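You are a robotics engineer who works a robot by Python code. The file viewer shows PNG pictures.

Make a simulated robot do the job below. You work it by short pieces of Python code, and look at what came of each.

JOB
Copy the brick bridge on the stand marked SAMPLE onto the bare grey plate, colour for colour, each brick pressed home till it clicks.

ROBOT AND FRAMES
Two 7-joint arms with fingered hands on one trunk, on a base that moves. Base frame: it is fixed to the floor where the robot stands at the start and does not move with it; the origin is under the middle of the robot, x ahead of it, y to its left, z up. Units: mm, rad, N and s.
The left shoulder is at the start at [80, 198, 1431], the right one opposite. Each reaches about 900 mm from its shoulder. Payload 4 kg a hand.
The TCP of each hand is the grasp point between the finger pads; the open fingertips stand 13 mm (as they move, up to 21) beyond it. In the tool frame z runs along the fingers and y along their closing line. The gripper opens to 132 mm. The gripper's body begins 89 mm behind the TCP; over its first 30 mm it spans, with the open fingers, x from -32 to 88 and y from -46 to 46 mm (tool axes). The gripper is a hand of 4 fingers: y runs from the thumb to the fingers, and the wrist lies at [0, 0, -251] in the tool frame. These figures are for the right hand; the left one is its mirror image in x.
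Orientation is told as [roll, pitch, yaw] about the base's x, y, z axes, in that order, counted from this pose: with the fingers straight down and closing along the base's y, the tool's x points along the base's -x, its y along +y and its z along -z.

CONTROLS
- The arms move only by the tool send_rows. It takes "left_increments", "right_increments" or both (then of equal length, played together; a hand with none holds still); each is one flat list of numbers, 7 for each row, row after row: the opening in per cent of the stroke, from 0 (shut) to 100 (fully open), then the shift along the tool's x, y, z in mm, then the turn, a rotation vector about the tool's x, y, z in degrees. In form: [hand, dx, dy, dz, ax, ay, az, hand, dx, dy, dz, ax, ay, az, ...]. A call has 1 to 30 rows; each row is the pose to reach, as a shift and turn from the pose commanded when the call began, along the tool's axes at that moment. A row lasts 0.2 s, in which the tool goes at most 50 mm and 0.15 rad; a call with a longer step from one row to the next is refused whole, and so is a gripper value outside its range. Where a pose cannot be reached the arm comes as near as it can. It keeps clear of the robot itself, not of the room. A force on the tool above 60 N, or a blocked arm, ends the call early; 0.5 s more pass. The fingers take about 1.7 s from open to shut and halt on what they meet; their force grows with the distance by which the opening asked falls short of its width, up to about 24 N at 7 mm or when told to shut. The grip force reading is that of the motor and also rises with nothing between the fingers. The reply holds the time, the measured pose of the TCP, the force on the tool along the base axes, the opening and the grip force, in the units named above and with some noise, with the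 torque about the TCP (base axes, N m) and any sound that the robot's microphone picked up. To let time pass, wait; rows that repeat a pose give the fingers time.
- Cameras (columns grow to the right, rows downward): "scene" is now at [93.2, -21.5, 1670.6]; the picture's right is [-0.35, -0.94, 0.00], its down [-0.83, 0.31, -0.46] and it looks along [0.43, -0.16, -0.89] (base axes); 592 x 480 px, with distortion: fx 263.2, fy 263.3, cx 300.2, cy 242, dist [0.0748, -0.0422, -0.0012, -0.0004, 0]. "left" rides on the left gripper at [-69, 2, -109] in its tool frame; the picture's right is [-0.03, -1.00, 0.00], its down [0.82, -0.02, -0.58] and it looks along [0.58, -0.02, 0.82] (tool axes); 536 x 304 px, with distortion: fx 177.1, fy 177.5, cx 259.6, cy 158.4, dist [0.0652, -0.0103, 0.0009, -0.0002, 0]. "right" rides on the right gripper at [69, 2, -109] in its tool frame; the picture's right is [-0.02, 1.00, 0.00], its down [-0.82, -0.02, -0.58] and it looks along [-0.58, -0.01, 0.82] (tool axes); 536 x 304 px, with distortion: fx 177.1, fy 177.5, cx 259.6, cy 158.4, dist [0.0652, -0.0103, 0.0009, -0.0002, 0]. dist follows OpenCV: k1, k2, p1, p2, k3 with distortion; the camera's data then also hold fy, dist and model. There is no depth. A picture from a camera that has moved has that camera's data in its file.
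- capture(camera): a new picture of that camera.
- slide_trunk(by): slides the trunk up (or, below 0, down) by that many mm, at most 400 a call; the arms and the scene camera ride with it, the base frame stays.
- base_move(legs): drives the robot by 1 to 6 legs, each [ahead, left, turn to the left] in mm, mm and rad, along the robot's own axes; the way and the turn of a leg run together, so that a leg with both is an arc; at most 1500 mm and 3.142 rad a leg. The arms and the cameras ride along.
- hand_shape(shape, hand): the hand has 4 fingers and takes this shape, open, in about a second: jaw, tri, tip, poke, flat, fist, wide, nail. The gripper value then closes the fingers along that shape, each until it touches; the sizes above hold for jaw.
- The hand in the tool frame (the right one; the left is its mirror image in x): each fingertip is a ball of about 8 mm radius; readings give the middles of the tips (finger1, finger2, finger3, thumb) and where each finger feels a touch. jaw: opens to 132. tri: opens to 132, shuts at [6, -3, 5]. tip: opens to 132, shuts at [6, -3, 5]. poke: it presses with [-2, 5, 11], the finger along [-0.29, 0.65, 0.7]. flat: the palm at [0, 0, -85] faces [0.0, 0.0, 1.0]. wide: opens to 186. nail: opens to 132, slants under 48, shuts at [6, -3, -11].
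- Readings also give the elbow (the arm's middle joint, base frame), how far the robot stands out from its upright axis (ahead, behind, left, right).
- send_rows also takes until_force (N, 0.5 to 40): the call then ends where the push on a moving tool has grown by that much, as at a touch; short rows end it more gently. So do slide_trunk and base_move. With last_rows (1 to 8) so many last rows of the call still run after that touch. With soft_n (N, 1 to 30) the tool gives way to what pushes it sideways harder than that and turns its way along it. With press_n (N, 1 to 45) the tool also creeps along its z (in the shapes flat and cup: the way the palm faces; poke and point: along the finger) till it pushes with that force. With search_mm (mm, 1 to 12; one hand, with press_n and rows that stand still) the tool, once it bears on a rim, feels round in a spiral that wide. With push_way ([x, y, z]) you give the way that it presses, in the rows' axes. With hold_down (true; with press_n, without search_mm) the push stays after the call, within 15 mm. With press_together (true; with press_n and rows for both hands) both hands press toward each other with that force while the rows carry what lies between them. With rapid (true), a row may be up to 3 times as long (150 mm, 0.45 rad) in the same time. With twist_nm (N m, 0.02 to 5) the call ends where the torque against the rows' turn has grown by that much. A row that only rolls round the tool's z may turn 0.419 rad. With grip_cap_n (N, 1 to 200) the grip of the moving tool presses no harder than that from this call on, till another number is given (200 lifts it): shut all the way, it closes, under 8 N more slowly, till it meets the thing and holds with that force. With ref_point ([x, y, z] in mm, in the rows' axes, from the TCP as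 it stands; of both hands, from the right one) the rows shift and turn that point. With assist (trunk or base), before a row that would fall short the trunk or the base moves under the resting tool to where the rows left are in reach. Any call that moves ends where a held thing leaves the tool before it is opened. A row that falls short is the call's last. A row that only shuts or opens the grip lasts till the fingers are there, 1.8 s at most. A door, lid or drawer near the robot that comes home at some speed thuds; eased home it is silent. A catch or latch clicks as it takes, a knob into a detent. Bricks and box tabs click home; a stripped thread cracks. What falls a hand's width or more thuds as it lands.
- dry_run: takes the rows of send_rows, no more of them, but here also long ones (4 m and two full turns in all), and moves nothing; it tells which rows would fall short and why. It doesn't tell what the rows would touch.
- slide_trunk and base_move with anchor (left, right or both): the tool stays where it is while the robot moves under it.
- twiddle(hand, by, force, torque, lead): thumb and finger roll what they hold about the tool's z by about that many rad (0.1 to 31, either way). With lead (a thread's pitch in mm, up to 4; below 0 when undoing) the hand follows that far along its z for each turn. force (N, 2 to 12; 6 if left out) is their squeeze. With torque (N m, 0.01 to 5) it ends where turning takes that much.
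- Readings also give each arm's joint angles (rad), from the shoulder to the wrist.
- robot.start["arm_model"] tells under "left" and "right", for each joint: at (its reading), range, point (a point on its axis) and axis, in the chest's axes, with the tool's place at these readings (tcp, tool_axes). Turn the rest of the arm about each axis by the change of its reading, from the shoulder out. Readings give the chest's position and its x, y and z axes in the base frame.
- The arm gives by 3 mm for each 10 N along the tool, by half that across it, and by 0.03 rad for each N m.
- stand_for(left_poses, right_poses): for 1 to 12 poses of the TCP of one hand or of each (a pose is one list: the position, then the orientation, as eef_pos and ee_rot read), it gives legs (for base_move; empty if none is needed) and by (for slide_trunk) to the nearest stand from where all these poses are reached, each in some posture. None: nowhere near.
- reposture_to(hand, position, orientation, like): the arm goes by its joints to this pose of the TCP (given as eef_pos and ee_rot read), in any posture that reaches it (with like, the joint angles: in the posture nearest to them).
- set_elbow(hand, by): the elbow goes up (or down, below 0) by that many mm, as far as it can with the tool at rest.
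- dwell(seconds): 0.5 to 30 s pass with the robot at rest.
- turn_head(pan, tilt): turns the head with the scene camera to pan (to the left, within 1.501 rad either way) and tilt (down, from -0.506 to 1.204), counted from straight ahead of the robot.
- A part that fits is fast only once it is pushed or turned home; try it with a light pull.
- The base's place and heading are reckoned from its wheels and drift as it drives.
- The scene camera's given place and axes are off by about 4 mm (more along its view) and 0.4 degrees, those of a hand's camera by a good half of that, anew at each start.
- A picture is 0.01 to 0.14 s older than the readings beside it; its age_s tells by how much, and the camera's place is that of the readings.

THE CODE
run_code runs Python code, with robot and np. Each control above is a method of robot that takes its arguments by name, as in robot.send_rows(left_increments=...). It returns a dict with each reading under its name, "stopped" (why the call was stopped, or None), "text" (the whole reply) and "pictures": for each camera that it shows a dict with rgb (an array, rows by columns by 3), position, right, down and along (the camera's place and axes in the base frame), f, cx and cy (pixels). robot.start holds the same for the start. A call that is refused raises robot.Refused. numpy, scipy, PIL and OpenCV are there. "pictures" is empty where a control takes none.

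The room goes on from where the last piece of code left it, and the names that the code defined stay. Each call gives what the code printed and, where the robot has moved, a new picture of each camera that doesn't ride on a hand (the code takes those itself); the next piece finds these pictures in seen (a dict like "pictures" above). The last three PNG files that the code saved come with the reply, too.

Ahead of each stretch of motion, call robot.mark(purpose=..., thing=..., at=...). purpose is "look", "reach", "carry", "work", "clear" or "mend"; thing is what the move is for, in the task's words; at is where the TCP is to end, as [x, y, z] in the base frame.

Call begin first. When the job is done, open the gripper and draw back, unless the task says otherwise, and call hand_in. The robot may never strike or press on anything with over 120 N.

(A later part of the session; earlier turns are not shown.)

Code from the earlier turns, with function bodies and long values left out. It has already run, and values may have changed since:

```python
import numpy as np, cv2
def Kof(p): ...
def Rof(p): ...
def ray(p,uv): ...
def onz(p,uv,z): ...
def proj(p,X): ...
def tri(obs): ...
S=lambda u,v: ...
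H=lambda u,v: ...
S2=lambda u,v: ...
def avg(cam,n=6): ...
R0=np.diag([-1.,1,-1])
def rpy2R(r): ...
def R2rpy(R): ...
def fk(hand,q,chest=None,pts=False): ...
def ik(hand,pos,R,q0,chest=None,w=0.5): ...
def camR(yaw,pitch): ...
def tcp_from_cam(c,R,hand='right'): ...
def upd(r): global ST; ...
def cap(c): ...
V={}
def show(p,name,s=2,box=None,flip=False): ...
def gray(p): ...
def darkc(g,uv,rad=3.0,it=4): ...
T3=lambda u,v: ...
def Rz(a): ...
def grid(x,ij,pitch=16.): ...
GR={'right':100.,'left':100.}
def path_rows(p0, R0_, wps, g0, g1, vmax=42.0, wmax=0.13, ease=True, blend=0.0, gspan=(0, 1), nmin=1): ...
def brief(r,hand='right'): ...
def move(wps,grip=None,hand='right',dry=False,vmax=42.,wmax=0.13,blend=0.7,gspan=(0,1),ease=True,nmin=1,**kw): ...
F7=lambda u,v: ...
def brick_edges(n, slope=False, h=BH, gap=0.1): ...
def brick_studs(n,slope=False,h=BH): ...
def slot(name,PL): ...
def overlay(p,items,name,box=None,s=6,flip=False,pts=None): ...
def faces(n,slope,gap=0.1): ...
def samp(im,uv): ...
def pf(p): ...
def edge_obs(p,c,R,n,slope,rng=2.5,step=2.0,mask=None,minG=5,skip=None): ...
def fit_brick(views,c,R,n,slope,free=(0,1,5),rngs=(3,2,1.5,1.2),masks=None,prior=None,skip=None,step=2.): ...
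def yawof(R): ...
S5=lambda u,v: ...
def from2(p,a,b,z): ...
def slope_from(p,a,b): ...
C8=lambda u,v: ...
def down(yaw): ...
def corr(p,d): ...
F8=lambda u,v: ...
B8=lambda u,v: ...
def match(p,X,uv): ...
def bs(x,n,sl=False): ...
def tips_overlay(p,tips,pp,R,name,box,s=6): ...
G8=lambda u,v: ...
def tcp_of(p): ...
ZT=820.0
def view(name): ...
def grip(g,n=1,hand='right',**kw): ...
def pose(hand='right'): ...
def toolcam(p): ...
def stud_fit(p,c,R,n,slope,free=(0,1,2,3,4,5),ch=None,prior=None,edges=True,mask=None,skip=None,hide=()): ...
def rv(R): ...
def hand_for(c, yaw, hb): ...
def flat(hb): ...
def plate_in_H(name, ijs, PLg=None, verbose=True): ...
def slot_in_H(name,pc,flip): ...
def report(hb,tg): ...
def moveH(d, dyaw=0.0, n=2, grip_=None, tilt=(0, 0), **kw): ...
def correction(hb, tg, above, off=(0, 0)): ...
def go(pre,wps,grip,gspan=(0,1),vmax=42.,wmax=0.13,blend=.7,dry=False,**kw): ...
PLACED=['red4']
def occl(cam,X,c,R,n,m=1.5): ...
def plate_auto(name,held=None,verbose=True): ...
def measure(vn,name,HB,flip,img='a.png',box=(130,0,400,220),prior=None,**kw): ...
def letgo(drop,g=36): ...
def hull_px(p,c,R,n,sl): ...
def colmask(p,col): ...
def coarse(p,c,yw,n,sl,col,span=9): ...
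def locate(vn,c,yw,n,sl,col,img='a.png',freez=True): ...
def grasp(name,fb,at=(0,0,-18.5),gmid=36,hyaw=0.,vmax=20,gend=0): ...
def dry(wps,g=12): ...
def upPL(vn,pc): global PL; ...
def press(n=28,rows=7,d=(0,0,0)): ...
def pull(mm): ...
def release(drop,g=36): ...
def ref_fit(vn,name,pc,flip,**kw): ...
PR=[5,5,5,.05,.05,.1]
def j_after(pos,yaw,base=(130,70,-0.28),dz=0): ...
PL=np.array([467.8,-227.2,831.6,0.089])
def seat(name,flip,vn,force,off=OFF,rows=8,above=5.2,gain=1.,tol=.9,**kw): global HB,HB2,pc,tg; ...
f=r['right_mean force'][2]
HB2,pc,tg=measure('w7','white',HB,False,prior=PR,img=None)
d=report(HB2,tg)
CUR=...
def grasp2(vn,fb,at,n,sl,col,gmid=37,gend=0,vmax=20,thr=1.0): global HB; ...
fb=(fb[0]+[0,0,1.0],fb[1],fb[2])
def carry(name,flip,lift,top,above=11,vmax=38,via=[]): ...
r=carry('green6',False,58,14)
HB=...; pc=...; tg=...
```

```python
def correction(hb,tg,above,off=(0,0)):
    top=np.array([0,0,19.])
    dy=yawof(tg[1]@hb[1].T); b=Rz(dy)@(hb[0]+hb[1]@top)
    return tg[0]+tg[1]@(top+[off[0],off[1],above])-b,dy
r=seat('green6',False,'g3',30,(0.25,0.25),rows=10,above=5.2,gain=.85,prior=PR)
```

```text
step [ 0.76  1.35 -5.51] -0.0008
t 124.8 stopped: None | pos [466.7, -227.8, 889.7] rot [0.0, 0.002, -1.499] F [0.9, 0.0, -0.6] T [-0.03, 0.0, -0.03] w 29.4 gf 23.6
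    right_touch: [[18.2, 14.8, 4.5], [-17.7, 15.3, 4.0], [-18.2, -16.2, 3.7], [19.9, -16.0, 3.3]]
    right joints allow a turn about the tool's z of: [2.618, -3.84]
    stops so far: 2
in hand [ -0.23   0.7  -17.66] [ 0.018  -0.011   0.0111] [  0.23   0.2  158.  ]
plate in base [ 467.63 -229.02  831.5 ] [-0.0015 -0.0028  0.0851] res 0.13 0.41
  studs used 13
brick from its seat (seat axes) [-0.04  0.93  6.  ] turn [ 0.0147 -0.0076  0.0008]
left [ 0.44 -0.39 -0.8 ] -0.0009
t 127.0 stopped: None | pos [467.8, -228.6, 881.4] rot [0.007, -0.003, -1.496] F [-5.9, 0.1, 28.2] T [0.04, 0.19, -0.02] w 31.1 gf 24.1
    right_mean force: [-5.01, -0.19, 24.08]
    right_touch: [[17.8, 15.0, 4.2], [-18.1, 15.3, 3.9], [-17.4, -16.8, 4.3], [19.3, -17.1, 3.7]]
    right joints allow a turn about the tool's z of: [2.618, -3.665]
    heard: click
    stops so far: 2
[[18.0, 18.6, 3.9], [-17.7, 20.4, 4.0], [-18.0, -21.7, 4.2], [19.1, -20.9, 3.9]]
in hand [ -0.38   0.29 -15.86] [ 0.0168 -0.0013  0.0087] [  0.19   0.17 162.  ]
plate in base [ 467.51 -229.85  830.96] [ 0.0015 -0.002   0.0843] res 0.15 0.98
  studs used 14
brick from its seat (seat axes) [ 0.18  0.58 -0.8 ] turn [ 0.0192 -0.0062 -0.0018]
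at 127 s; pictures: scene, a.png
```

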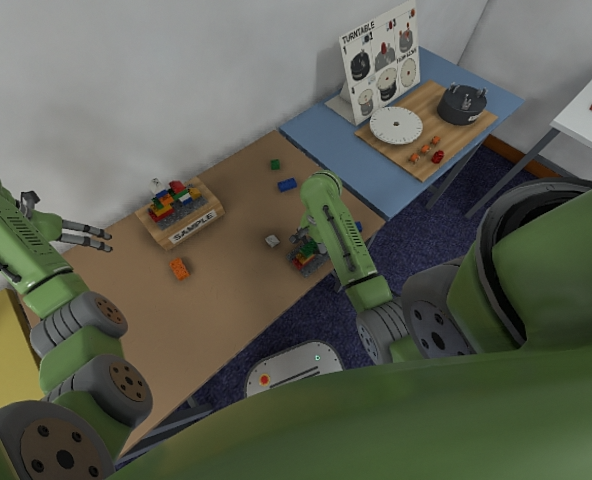

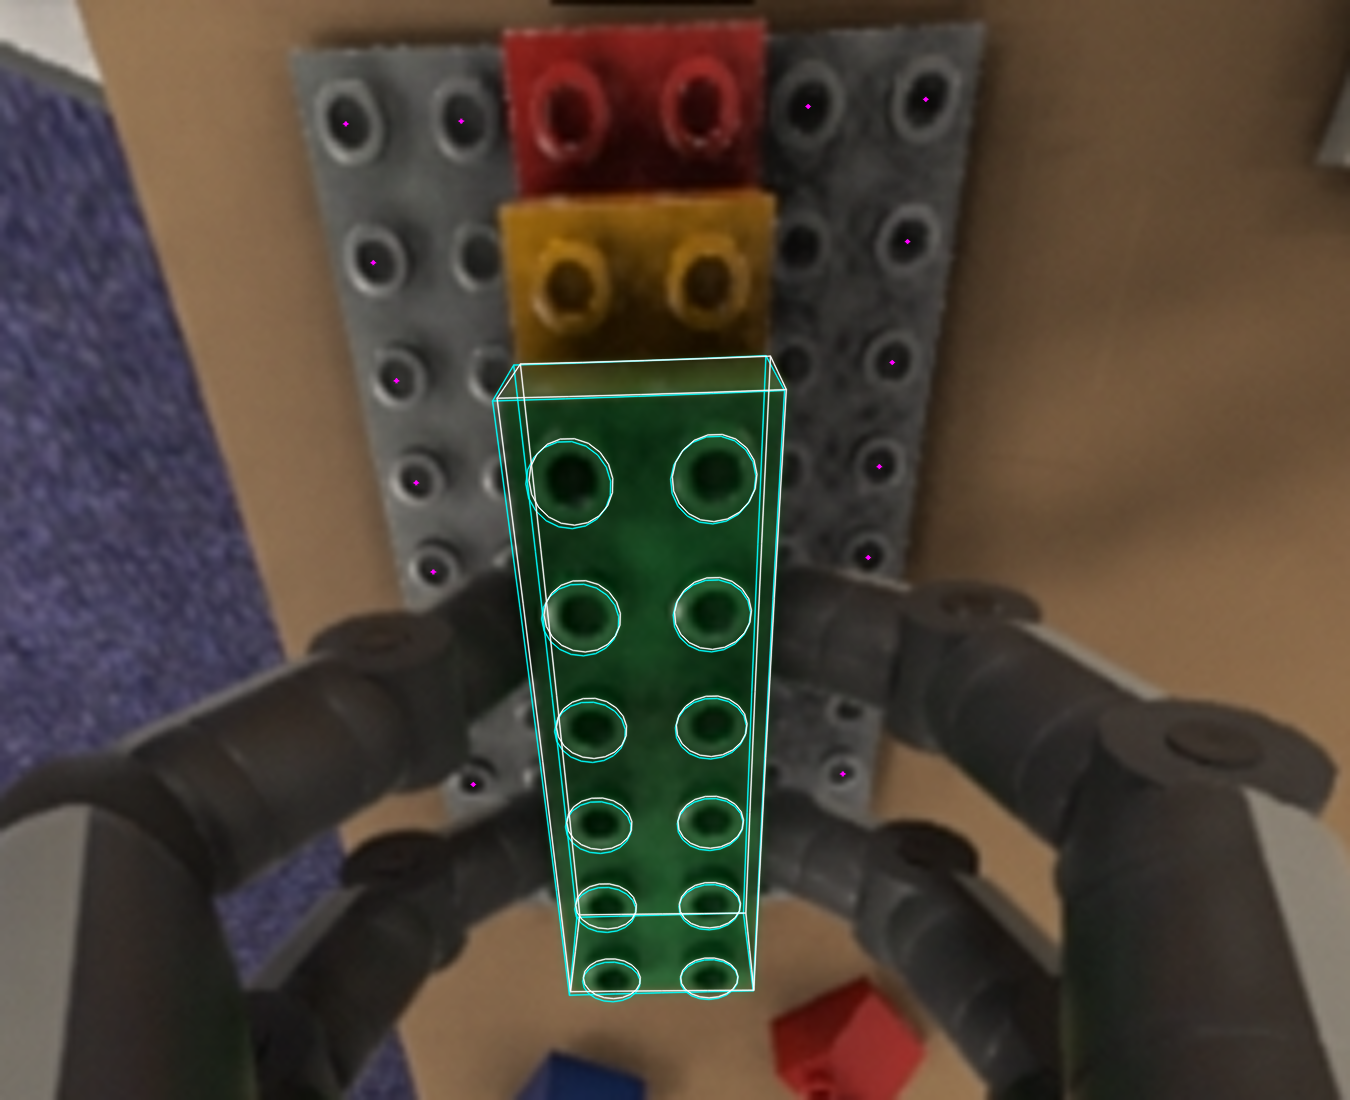

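```python
r=pull(15.4); f=r['right_mean force'][2]
HB2,pc,tg=measure('g4','green6',HB,False,prior=PR,img=None)
print(r['chest position'])
print(dry([((470,-215,925),down(-1.4)),((666,141,900),down(0)),((666,141,878),down(0)),((666,141,837),down(0))],40))
```

```text
t 128.0 stopped: None | pos [466.9, -227.2, 882.1] rot [0.0, 0.001, -1.498] F [0.7, -0.3, -0.7] T [0.02, 0.0, -0.03] w 30.3 gf 24.7
    right_mean force: [-0.01, -0.05, 0.03]
    right_touch: [[17.9, 15.3, 4.5], [-17.6, 15.0, 3.8], [-18.3, -15.4, 3.9], [19.0, -16.4, 3.9]]
    right joints allow a turn about the tool's z of: [2.618, -3.665]
    stops so far: 2
in hand [ -0.3    0.57 -17.18] [ 0.0195 -0.0074  0.0099] [  0.2    0.18 164.  ]
plate in base [ 466.19 -227.73  831.46] [-0.0039  0.0013  0.0856] res 0.14 0.31
  studs used 14
brick from its seat (seat axes) [ 0.27  0.44 -0.66] turn [ 0.0194 -0.0019 -0.0025]
[129.1, 69.1, 1354.5]
every row is in reach
at 128 s; pictures: scene
```

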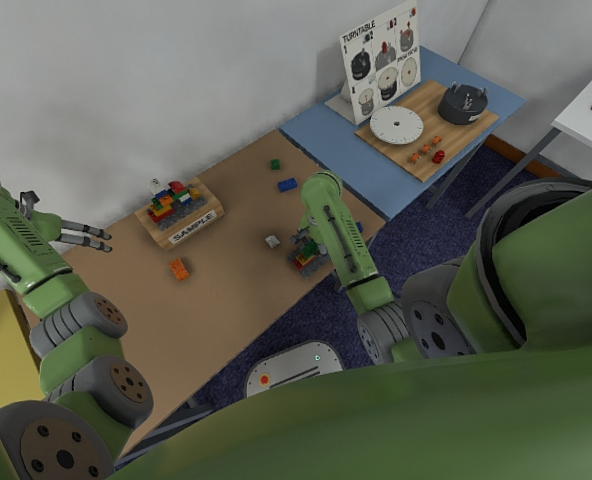

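```python
g=0.; r=upd(robot.send_rows(right_increments=[g,0,0,-1.8,0,0,0]*3)); brief(r); f=r['right_mean force'][2]
HB2,pc,tg=measure('g5','green6',HB,False,prior=PR,img=None); d=report(HB2,tg)
if d[2]<0.1:
    upPL('g5',pc); letgo(1.5 if f<-.4 else .9,38); PLACED.append('green6')
    c=np.array([666.5,140,ZT]); yw=0.0; p0,Rp=pose()
    CUR='orange 2x4 brick'; t=c-Rz(yw)@np.array([0,0,-56.]); robot.mark(purpose='reach',thing=CUR,at=(t-[0,0,38]).tolist())
    r=go([],[(p0+[3,3,38],Rp),(t+[-25,-45,18],down(yw-.1)),(t,down(yw))],42,vmax=42); print(r['right_joint angles'])
    if r['stopped'] is None:
        view('o1'); fb=locate('o1',c,yw,4,False,'orange',img='b.png'); print(tcp_of(V['o1'])[0])
```

```text
t 128.6 stopped: None | pos [466.1, -228.3, 884.2] rot [0.0, 0.001, -1.498] F [0.3, 0.1, -1.1] T [0.04, -0.04, -0.01] w 30.3 gf 23.9
    right_mean force: [0.06, 0.11, -1.38]
    right_touch: [[17.5, 14.9, 3.9], [-18.1, 15.5, 4.1], [-17.8, -16.0, 3.7], [18.9, -17.1, 4.1]]
    right joints allow a turn about the tool's z of: [2.618, -3.84]
    stops so far: 2
in hand [ -0.3    0.68 -17.2 ] [ 0.0254 -0.0089  0.0101] [  0.2    0.19 159.  ]
plate in base [ 466.35 -227.71  833.31] [-0.0029  0.0021  0.0855] res 0.13 0.29
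  studs used 14
brick from its seat (seat axes) [ 0.31  0.49 -0.66] turn [ 0.0271 -0.0027 -0.0019]
brick from its seat (seat axes) [ 0.31  0.49 -0.66] turn [ 0.0271 -0.0027 -0.0019]
PL [ 4.66276e+02 -2.27781e+02  8.31600e+02  8.50000e-02] z seen 833.54
t 130.1 stopped: None | pos [467.1, -229.5, 882.4] rot [0.0, 0.001, -1.498] F [0.2, 0.3, 0.2] T [-0.03, -0.02, 0.0] w 51.4 gf 0.1
    right joints allow a turn about the tool's z of: [2.618, -3.665]
    stops so far: 2
t 134.3 stopped: None | pos [666.8, 139.1, 876.6] rot [-0.004, 0.0, 0.002] F [0.3, 0.2, 0.6] T [0.01, -0.02, -0.03] w 54.6 gf 0.1
    right joints allow a turn about the tool's z of: [3.491, -2.443]
    stops so far: 2
[-0.784, 0.806, 0.316, 0.34, 0.538, -1.758, -0.531]
z fixed [665.39 139.98 820.  ] 0.002 [  0.2    0.19 125.  ]
z free  [665.4  139.99 819.98] 0.002 [  0.2    0.19 126.  ]
[667.19157494 138.21413233 876.44181637]
at 134 s; pictures: scene, b.png
```

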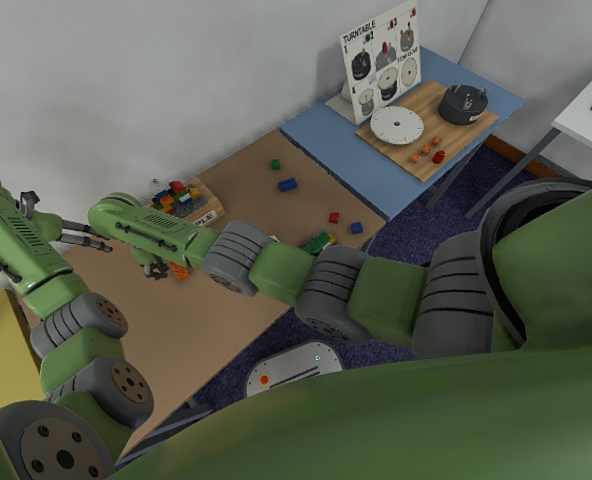

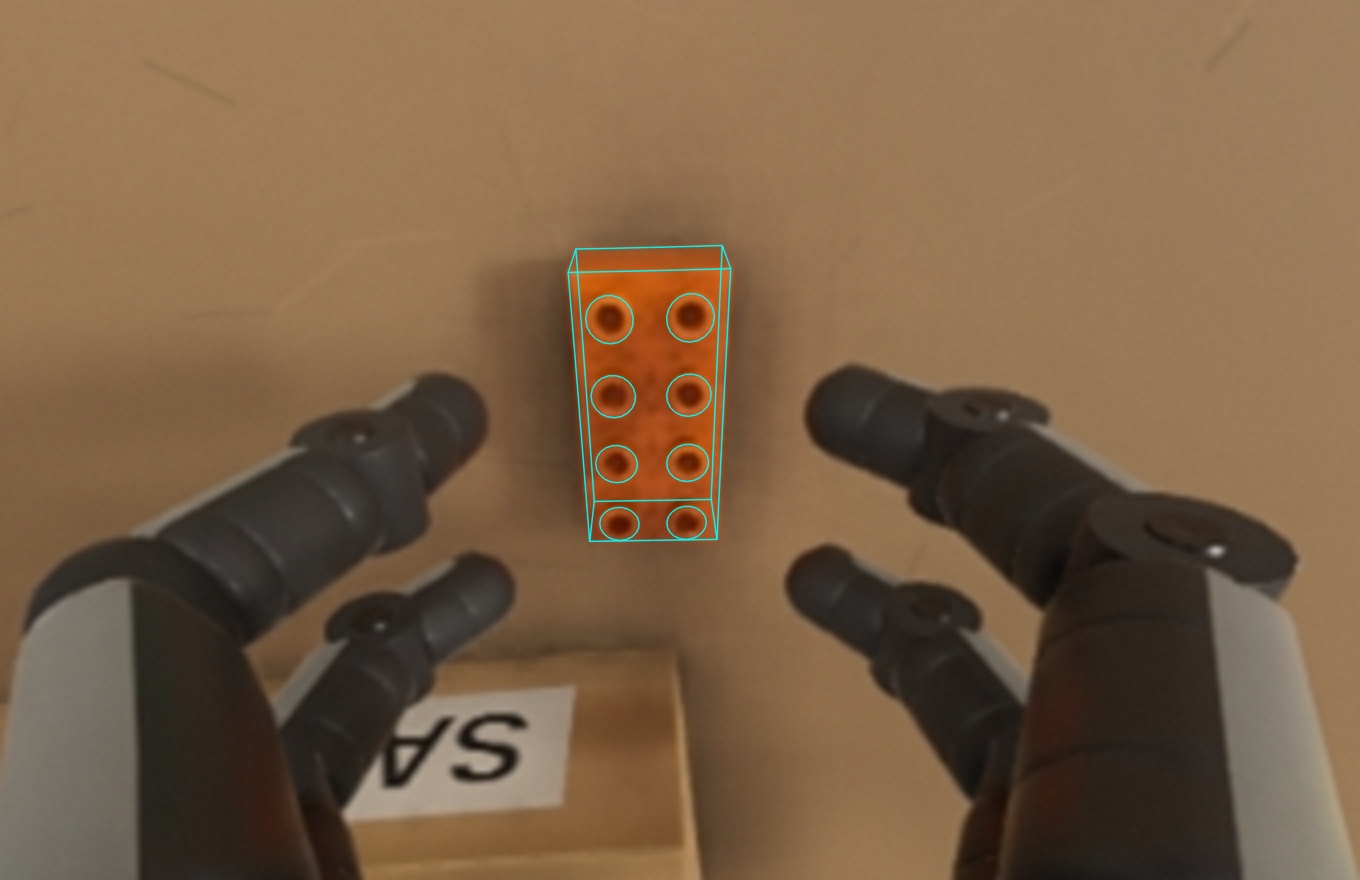

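```python
r=grasp2('o1',fb,(0,0,-19.8),4,False,'orange',thr=1.5); print(r['right_joint angles'],r['chest position'])
```

```text
t 136.0 stopped: None | pos [665.6, 144.4, 839.7] rot [0.002, -0.005, 0.001] F [0.3, 0.6, 1.1] T [0.03, 0.0, 0.0] w 47.8 gf 0.0
    right joints allow a turn about the tool's z of: [3.665, -2.269]
    stops so far: 2
before shutting [  0.77  -1.71 -18.84] [ 0.      0.     -0.0013] [  0.34   0.2  124.  ]
t 137.6 stopped: None | pos [663.9, 141.1, 840.6] rot [0.003, -0.007, 0.003] F [0.8, -0.5, 0.4] T [0.01, 0.01, 0.0] w 28.4 gf 23.7
    right_mean force: [0.23, 0.27, 0.02]
    right_touch: [[17.7, 15.5, 4.0], [-18.5, 16.4, 4.3], [-18.1, -16.4, 3.6], [18.6, -14.4, 5.0]]
    right joints allow a turn about the tool's z of: [3.665, -2.269]
    stops so far: 2
   tips [[18.0, 21.2, 3.6], [-18.5, 20.8, 4.1], [-17.8, -19.8, 3.6], [19.1, -19.4, 4.3]]
in hand [ -0.03   1.06 -20.12] [-0.0245 -0.02   -0.0072] [  0.23   0.15 118.  ]
[-0.787, 0.915, 0.12, 0.312, 0.471, -1.593, -0.597] [130.8, 72.0, 1356.1]
at 138 s; pictures: scene, a.png
```

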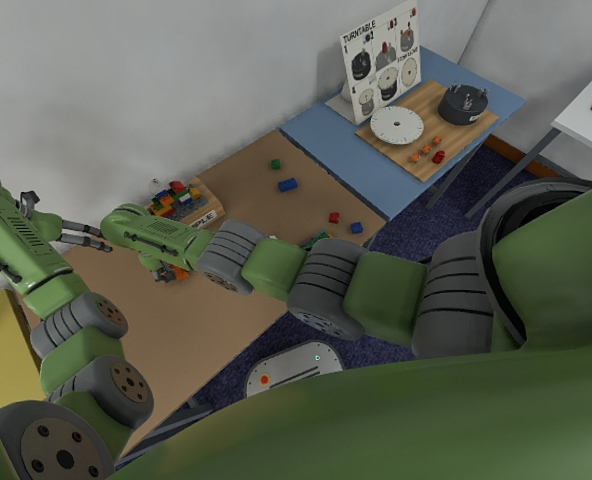

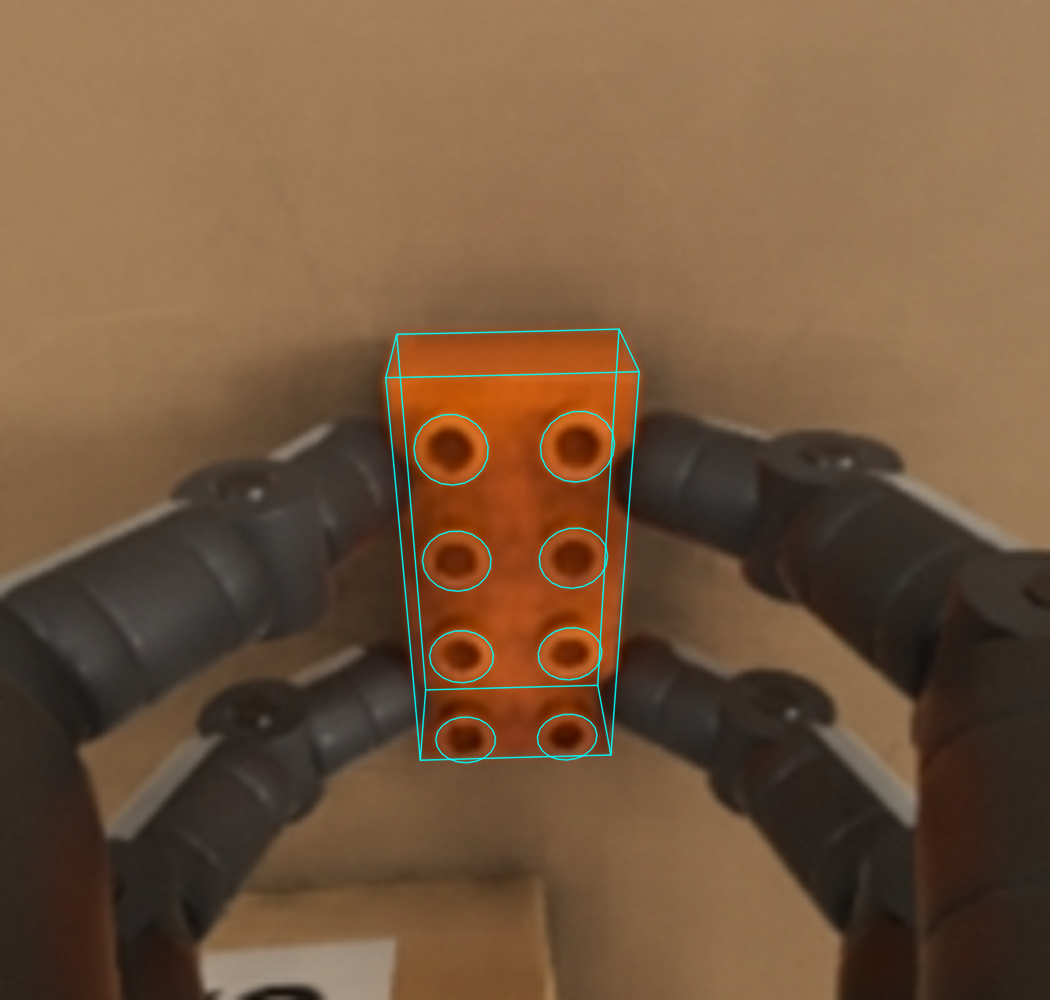

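```python
r=carry('orange',False,55,17,vmax=40)
if r['stopped'] is None: HB,pc,tg=measure('o2','orange',HB,False,prior=PR,box=(110,0,420,230))
```

```text
t 141.3 stopped: None | pos [464.3, -211.4, 915.8] rot [0.004, 0.002, 0.088] F [1.1, -0.7, 0.3] T [-0.01, 0.0, 0.01] w 28.5 gf 24.6
    right_touch: [[18.4, 15.3, 4.3], [-17.1, 15.7, 3.8], [-18.0, -16.1, 3.4], [19.0, -14.9, 4.3]]
    right joints allow a turn about the tool's z of: [4.014, -2.269]
    stops so far: 2
[-0.065, -0.665, 1.271, 1.285, 0.932, -2.426, -0.949]
in hand [ -0.42   1.44 -20.11] [ 0.0025  0.0136 -0.0058] [3.00e-01 1.10e-01 1.18e+02]
plate in base [ 466.05 -226.46  831.95] [ 0.0003 -0.0008  0.086 ] res 0.09 0.26
  studs used 20
brick from its seat (seat axes) [-1.55  0.84 10.56] turn [ 0.006   0.02   -0.0012]
at 141 s; pictures: scene, a.png
```

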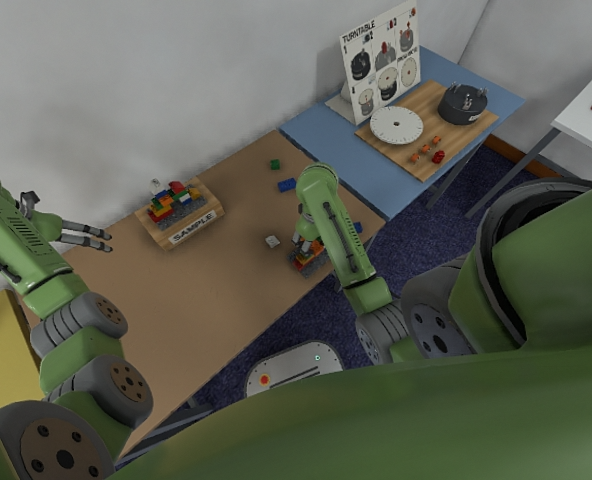

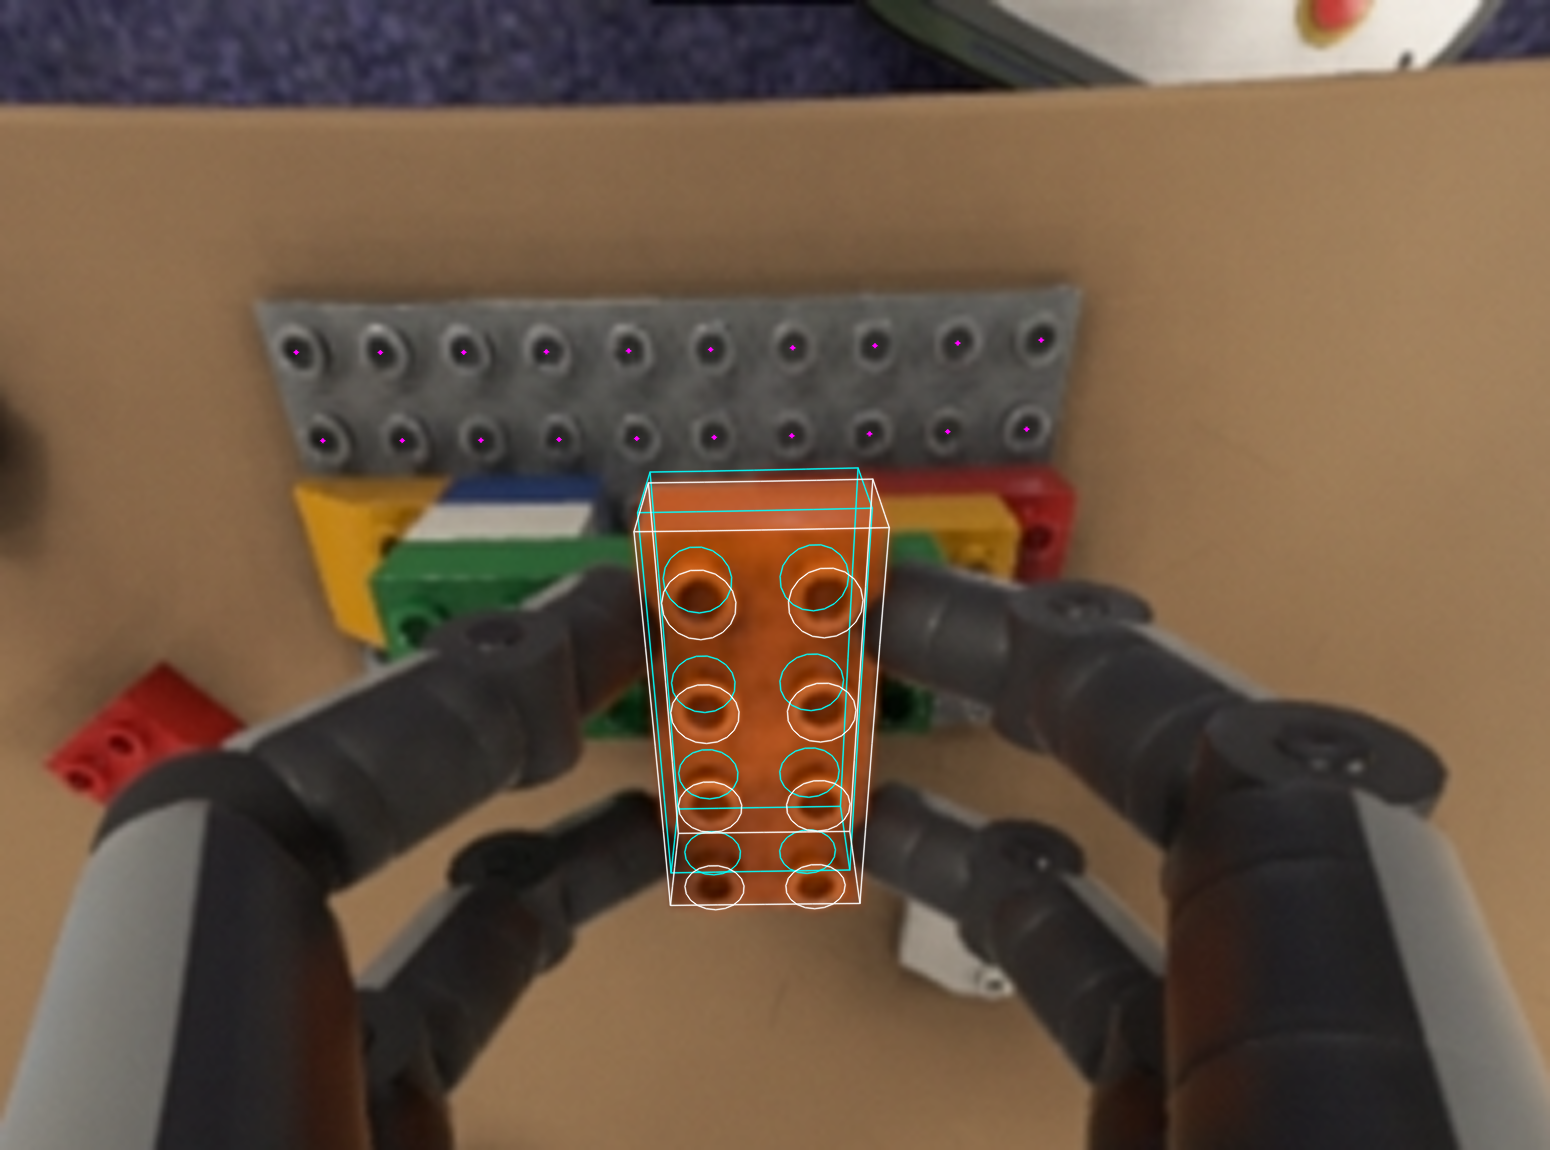

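```python
h=toolcam(V['o2'])
overlay(h,[(*slot_in_H(b,pc,False),*slot(b,PL)[2:]) for b in ['green6']],'b.png',(160,80,340,170),8)
r=seat('orange',False,'o3',25,(0.5,0.1),rows=10,above=5.2,gain=.8,prior=PR,box=(110,0,420,230))
```

```text
step [ 1.37 -0.52 -5.35] 0.0013
t 142.0 stopped: None | pos [466.3, -211.2, 911.5] rot [0.004, 0.002, 0.088] F [-0.1, -1.2, -0.5] T [0.02, 0.02, -0.04] w 28.5 gf 23.4
    right_touch: [[18.2, 16.1, 4.2], [-18.4, 16.2, 3.4], [-17.9, -15.2, 3.8], [18.9, -15.2, 4.0]]
    right joints allow a turn about the tool's z of: [4.014, -2.269]
    stops so far: 2
in hand [ -0.44   1.39 -20.15] [ 0.0007  0.017  -0.0047] [  0.33   0.14 112.  ]
plate in base [ 467.12 -227.84  831.19] [-0.0012  0.0005  0.0844] res 0.11 0.46
  studs used 20
brick from its seat (seat axes) [0.8  0.32 6.25] turn [ 0.0058  0.0199 -0.0014]
left [-0.68 -0.11 -1.04] 0.0015
t 144.2 stopped: None | pos [466.0, -210.7, 903.8] rot [0.001, -0.008, 0.09] F [-5.3, 0.2, 22.6] T [0.01, 0.03, -0.01] w 29.5 gf 24.0
    right_mean force: [-4.66, 0.27, 20.44]
    right_touch: [[16.9, 16.8, 4.4], [-17.8, 15.8, 4.2], [-18.2, -16.0, 3.9], [18.9, -14.2, 4.2]]
    right joints allow a turn about the tool's z of: [4.189, -2.269]
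    heard: click
    stops so far: 2
[[18.0, 21.2, 3.6], [-18.5, 20.8, 4.1], [-17.8, -19.8, 3.6], [19.1, -19.4, 4.3]]
in hand [ -0.6    1.5  -18.52] [ 0.0068  0.0169 -0.0025] [  0.43   0.14 114.  ]
plate in base [ 465.86 -229.19  832.55] [-0.0032 -0.0008  0.0852] res 0.09 0.33
  studs used 20
brick from its seat (seat axes) [ 0.29  0.19 -0.47] turn [0.0084 0.0125 0.0042]
at 144 s; pictures: scene, b.png, a.png
```

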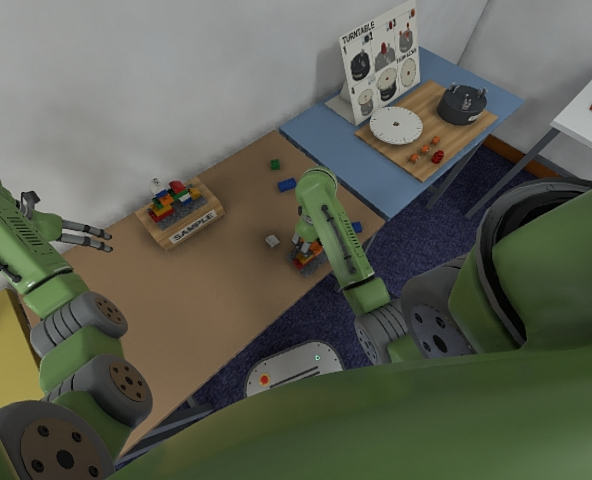

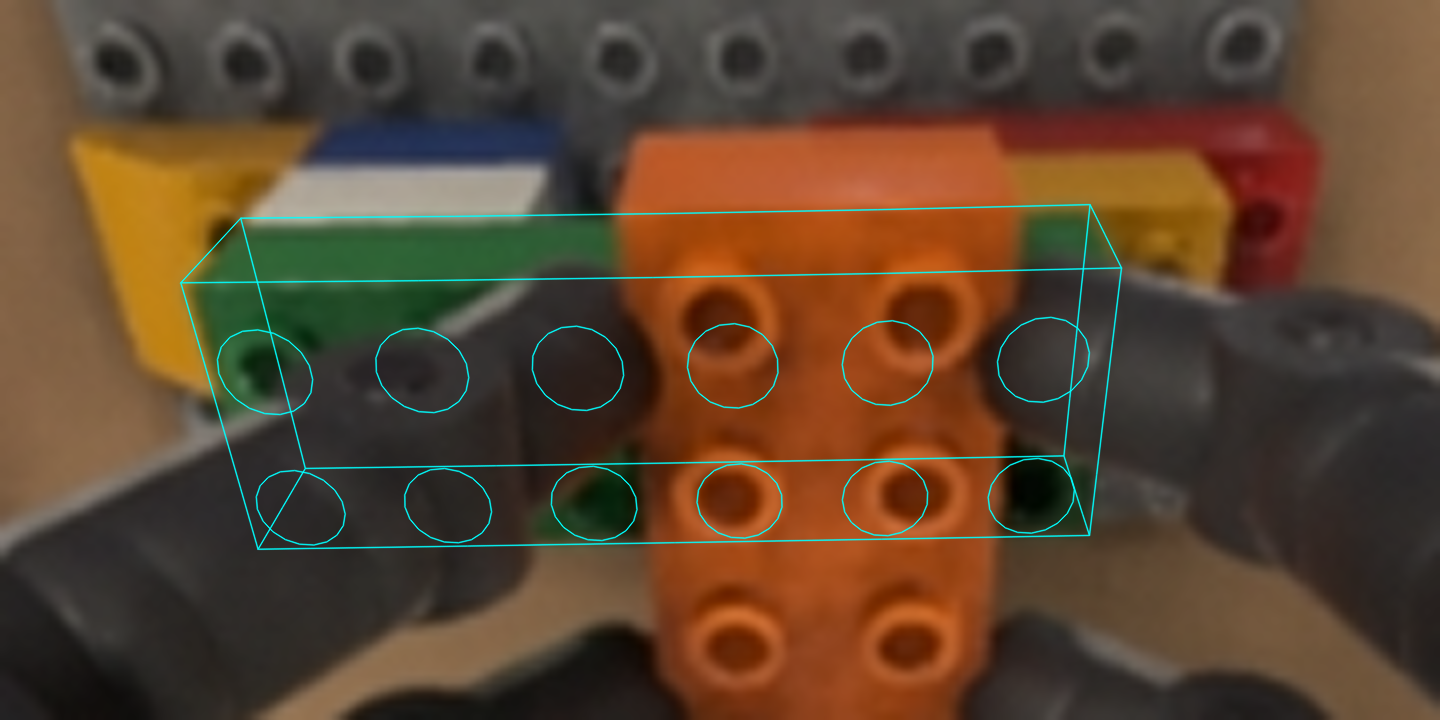

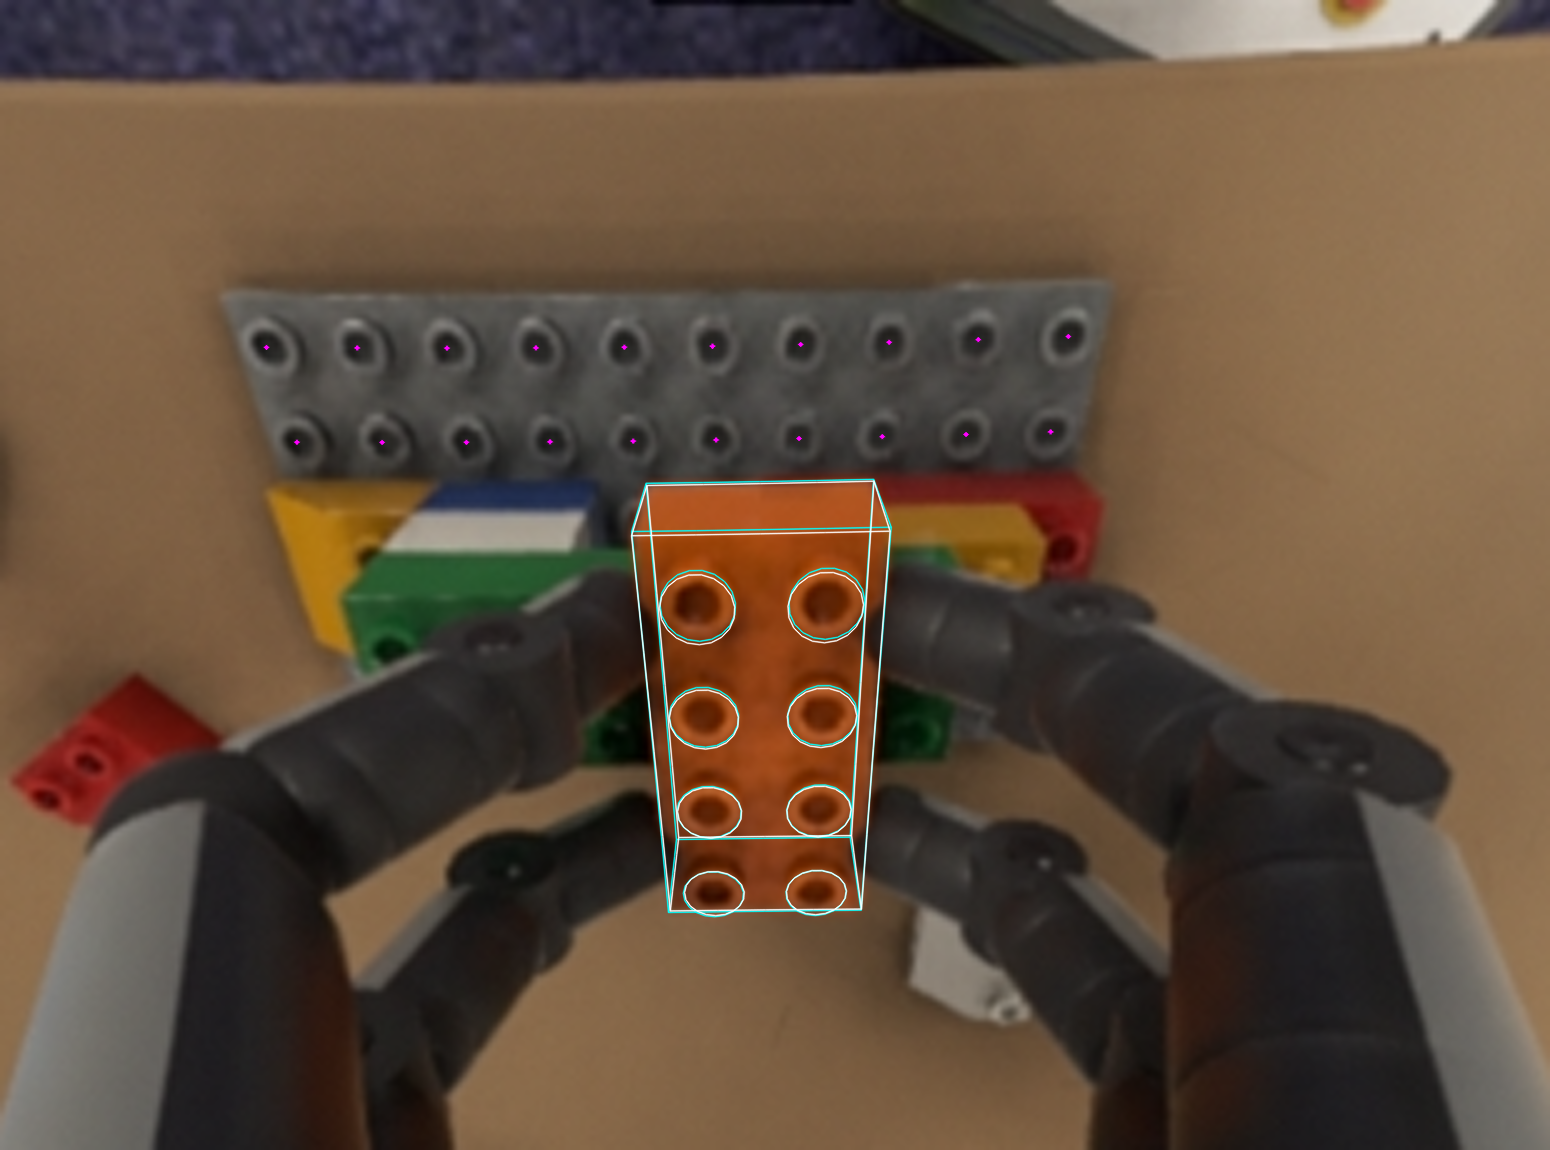

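```python
r=pull(14.2); f=r['right_mean force'][2]
HB2,pc,tg=measure('o4','orange',HB,False,prior=PR,img=None); d=report(HB2,tg)
if f<-0.3 and d[2]<0.1:
    upPL('o4',pc); letgo(1.4 if f<-.9 else .7,38); PLACED.append('orange')
    c=np.array([528.0,-358,ZT]); yw=0.725; p0,Rp=pose()
    CUR='red slope brick'; t=c-Rz(yw)@np.array([-14,0,-58.]); robot.mark(purpose='reach',thing=CUR,at=(t-[0,0,38]).tolist())
    r=go([],[(p0+[4,-2,36],Rp),(np.r_[t[0]-4,t[1]+10,925],down(yw-.05)),(t,down(yw))],40,vmax=36); print(r['right_joint angles'])
    if r['stopped'] is None:
        view('q1'); fb=locate('q1',c,yw,2,True,'red',img='b.png'); print(tcp_of(V['q1'])[0])
```

```text
t 145.2 stopped: None | pos [466.3, -211.7, 906.7] rot [0.004, 0.003, 0.089] F [0.4, 0.6, -0.3] T [0.02, -0.03, 0.05] w 29.3 gf 24.8
    right_mean force: [0.17, -0.22, -1.25]
    right_touch: [[18.1, 15.2, 3.8], [-17.9, 15.7, 4.4], [-18.2, -16.1, 4.6], [19.0, -14.9, 4.4]]
    right joints allow a turn about the tool's z of: [4.189, -2.269]
    stops so far: 2
in hand [ -0.38   1.39 -19.58] [ 0.0035  0.0165 -0.0024] [  0.43   0.16 115.  ]
plate in base [ 466.03 -226.98  834.57] [-0.0014 -0.0008  0.0812] res 0.08 0.31
  studs used 20
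brick from its seat (seat axes) [ 0.77  0.23 -0.72] turn [0.0075 0.02   0.0047]
brick from its seat (seat axes) [ 0.77  0.23 -0.72] turn [0.0075 0.02   0.0047]
PL [ 4.66176e+02 -2.26745e+02  8.31600e+02  8.20000e-02] z seen 834.65
t 146.9 stopped: None | pos [467.2, -212.5, 906.0] rot [0.004, 0.003, 0.089] F [-0.5, 0.3, 0.0] T [0.03, 0.06, 0.03] w 49.9 gf 0.1
    right joints allow a turn about the tool's z of: [4.189, -2.269]
    stops so far: 2
t 149.1 stopped: None | pos [536.8, -348.8, 877.0] rot [-0.002, -0.002, 0.728] F [0.4, 0.7, 0.5] T [0.01, 0.01, 0.02] w 51.3 gf 0.0
    right joints allow a turn about the tool's z of: [5.236, -1.047]
    stops so far: 2
[0.206, -0.045, 0.796, 1.065, 0.831, -2.281, -1.96]
z fixed [ 528.9  -358.09  820.  ] 0.702 [ 0.39  0.13 98.  ]
z free  [ 529.3  -357.76  818.37] 0.702 [ 0.36  0.1  99.  ]
[ 537.70431032 -350.13633817  876.63802845]
at 149 s; pictures: scene, b.png
```

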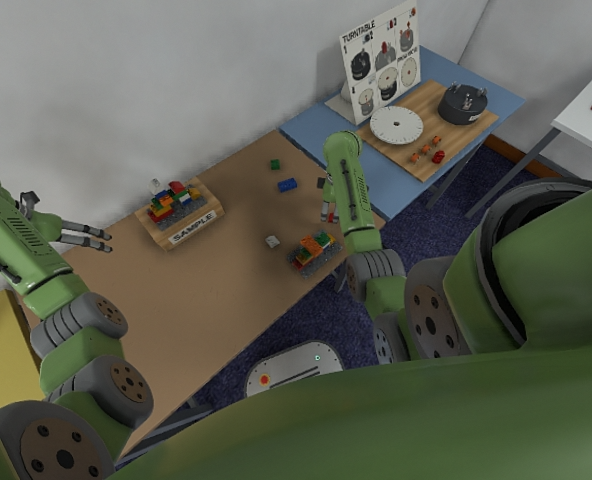

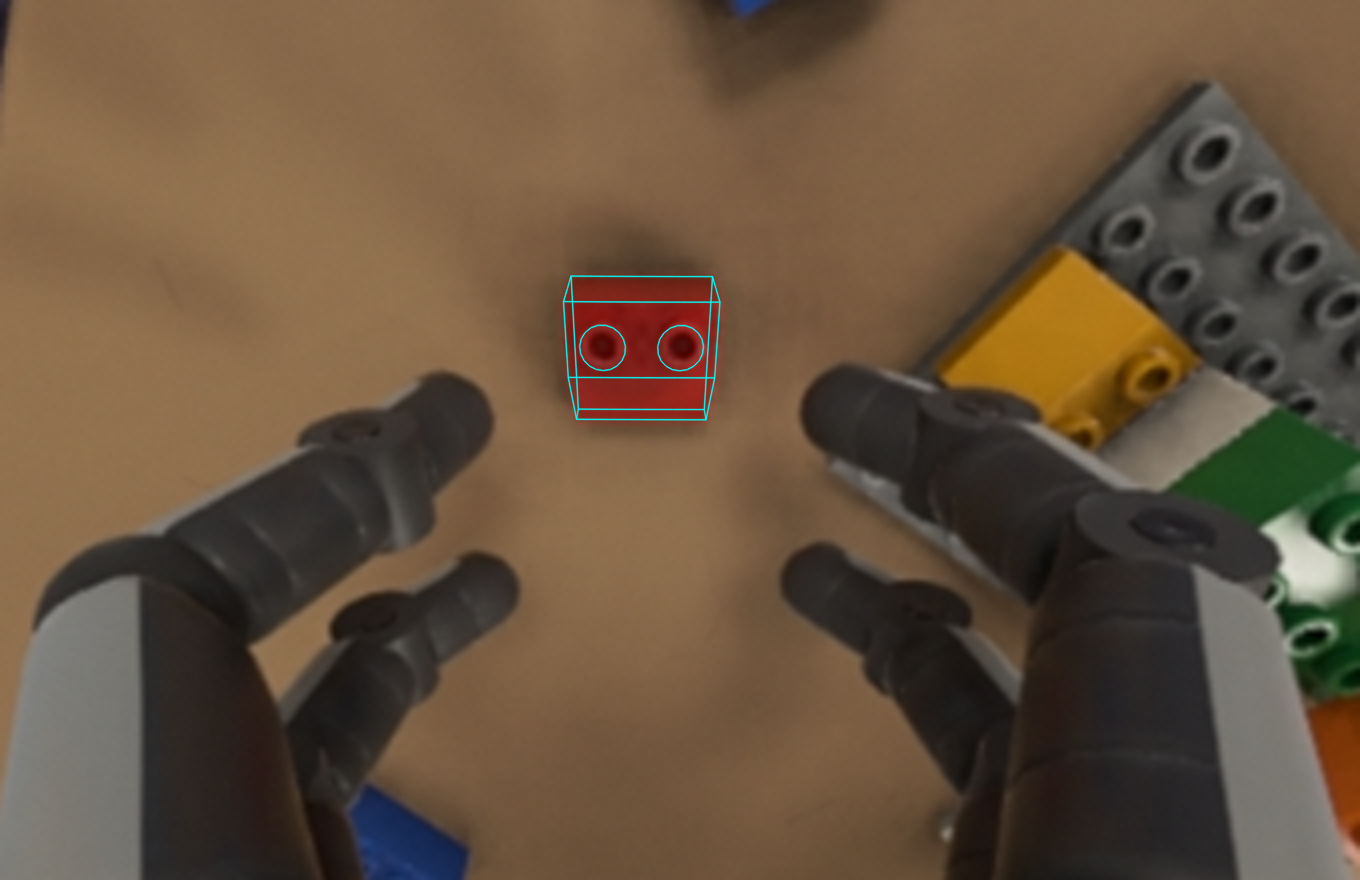

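```python
fb=(fb[0]+[0,0,.6],fb[1],fb[2])
r=grasp2('q1',fb,(-14.0,0.5,-20.0),2,True,'red',gmid=35,thr=1.5); print(r['right_joint angles'])
```

```text
t 150.2 stopped: None | pos [540.5, -346.7, 838.0] rot [0.004, 0.003, 0.705] F [0.1, -0.1, 1.0] T [0.02, 0.02, -0.02] w 45.2 gf 0.1
    right joints allow a turn about the tool's z of: [5.236, -1.047]
    stops so far: 2
before shutting [-15.1    0.37 -17.59] [ 0.      0.     -0.0031] [ 0.67  0.15 99.  ]
t 151.7 stopped: None | pos [540.8, -347.2, 842.1] rot [0.004, 0.003, 0.703] F [-0.6, -0.3, -0.1] T [-0.04, -0.02, 0.03] w 23.7 gf 0.0
    right_mean force: [-0.21, -0.04, 0.41]
    right_touch: [[18.1, 14.8, 6.5], -, -, [18.7, -16.3, 4.4]]
    right joints allow a turn about the tool's z of: [5.236, -1.047]
    stops so far: 2
   tips [[18.4, 23.5, 5.5], [-17.8, 14.9, 4.8], [-17.5, -13.6, 4.9], [18.2, -22.6, 4.7]]
in hand [-14.27   0.47 -20.01] [-0.0165 -0.0035  0.009 ] [5.50e-01 1.00e-01 1.04e+02]
[0.199, -0.002, 0.695, 1.033, 0.742, -2.145, -2.014]
at 152 s; pictures: scene, a.png
```

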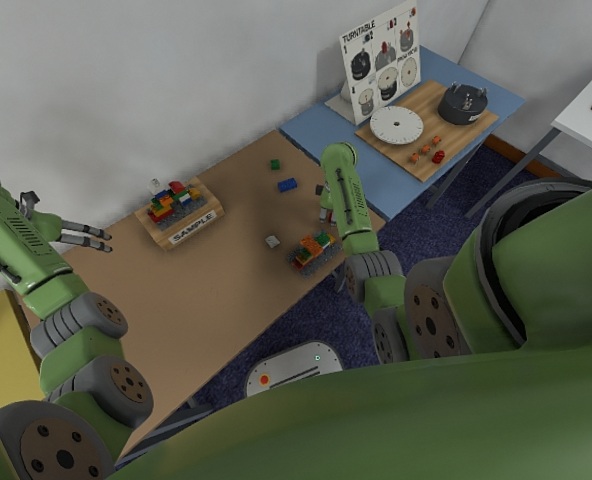

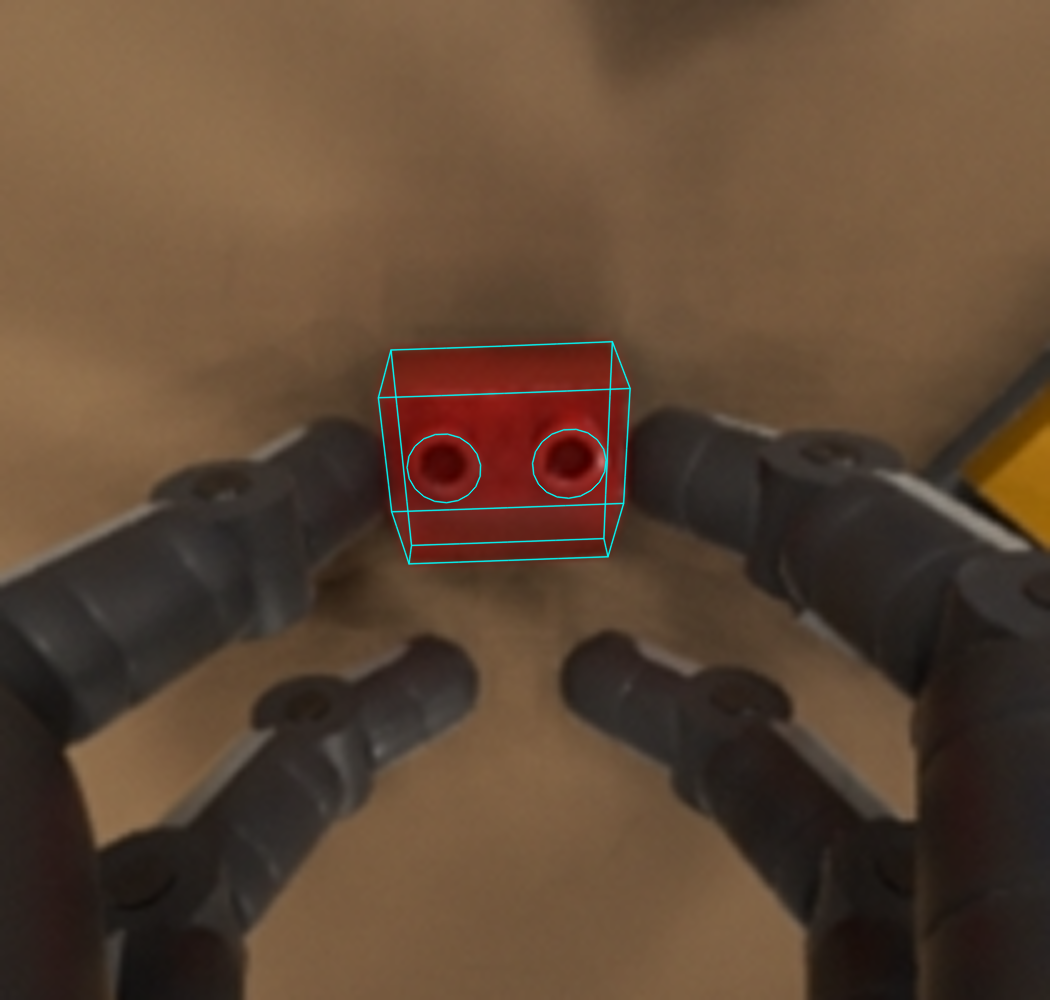

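```python
r=grip(0,2)
view('q2'); h=toolcam(V['q2']); HB=stud_fit(h,HB[0],HB[1],2,True,prior=PR); print('in hand',np.round(HB[0],2),rv(HB[1]),HB[2])
if r['right_gripper_force']>15:
    c,yw,n,sl=slot('rslope',PL); t,Rt=hand_for(c+[0,0,11],yw,flat(HB)); p0,Rp=pose(); print(t)
    wps=[(p0+[0,0,18],Rp),(p0+[-3,2,48],down(.35)),(np.array([492,-295,930.]),down(-1.2)),(np.r_[t[0]+1,t[1]-2,928],Rt),(t,Rt)]
    robot.mark(purpose='carry',thing=CUR,at=(t-[0,0,11]).tolist())
    r=go([],wps,0,vmax=32,wmax=.14); print(r['right_joint angles'])
    if r['stopped'] is None: HB,pc,tg=measure('q3','rslope',HB,False,prior=PR)
```

```text
t 152.5 stopped: None | pos [540.8, -347.3, 842.0] rot [0.004, 0.003, 0.703] F [-0.7, -0.4, -0.5] T [0.01, 0.03, -0.02] w 17.8 gf 23.8
    right_mean force: [-0.34, -0.45, 0.03]
    right_touch: [[18.2, 15.8, 5.2], -, -, [18.2, -15.9, 4.2]]
    right joints allow a turn about the tool's z of: [5.236, -1.047]
    stops so far: 2
   tips [[18.6, 20.7, 5.2], [-18.6, 5.6, 3.2], [-17.1, -4.3, 4.0], [18.1, -20.1, 4.8]]
in hand [-14.27   0.63 -19.23] [-0.0237  0.0022  0.0072] [  0.79   0.16 100.  ]
[ 469.22044248 -272.91122923  914.92936351]
t 156.5 stopped: None | pos [467.5, -272.3, 914.3] rot [0.006, 0.001, -1.499] F [0.8, -0.5, 0.1] T [-0.02, -0.02, -0.01] w 17.7 gf 23.8
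    right_touch: [[18.1, 15.7, 4.6], -, -, [18.4, -16.2, 4.7]]
    right joints allow a turn about the tool's z of: [2.618, -3.84]
    stops so far: 2
[0.108, -0.679, 1.433, 1.061, 0.827, -2.271, 0.358]
in hand [-13.96   0.98 -20.17] [-0.0074 -0.0267  0.0076] [ 0.26  0.2  96.  ]
plate in base [ 465.49 -228.84  832.13] [-0.0003 -0.0003  0.0888] res 0.1 0.24
  studs used 4
brick from its seat (seat axes) [-1.56 -2.15  8.93] turn [ 0.0011 -0.0236 -0.01  ]
at 157 s; pictures: scene, a.png
```

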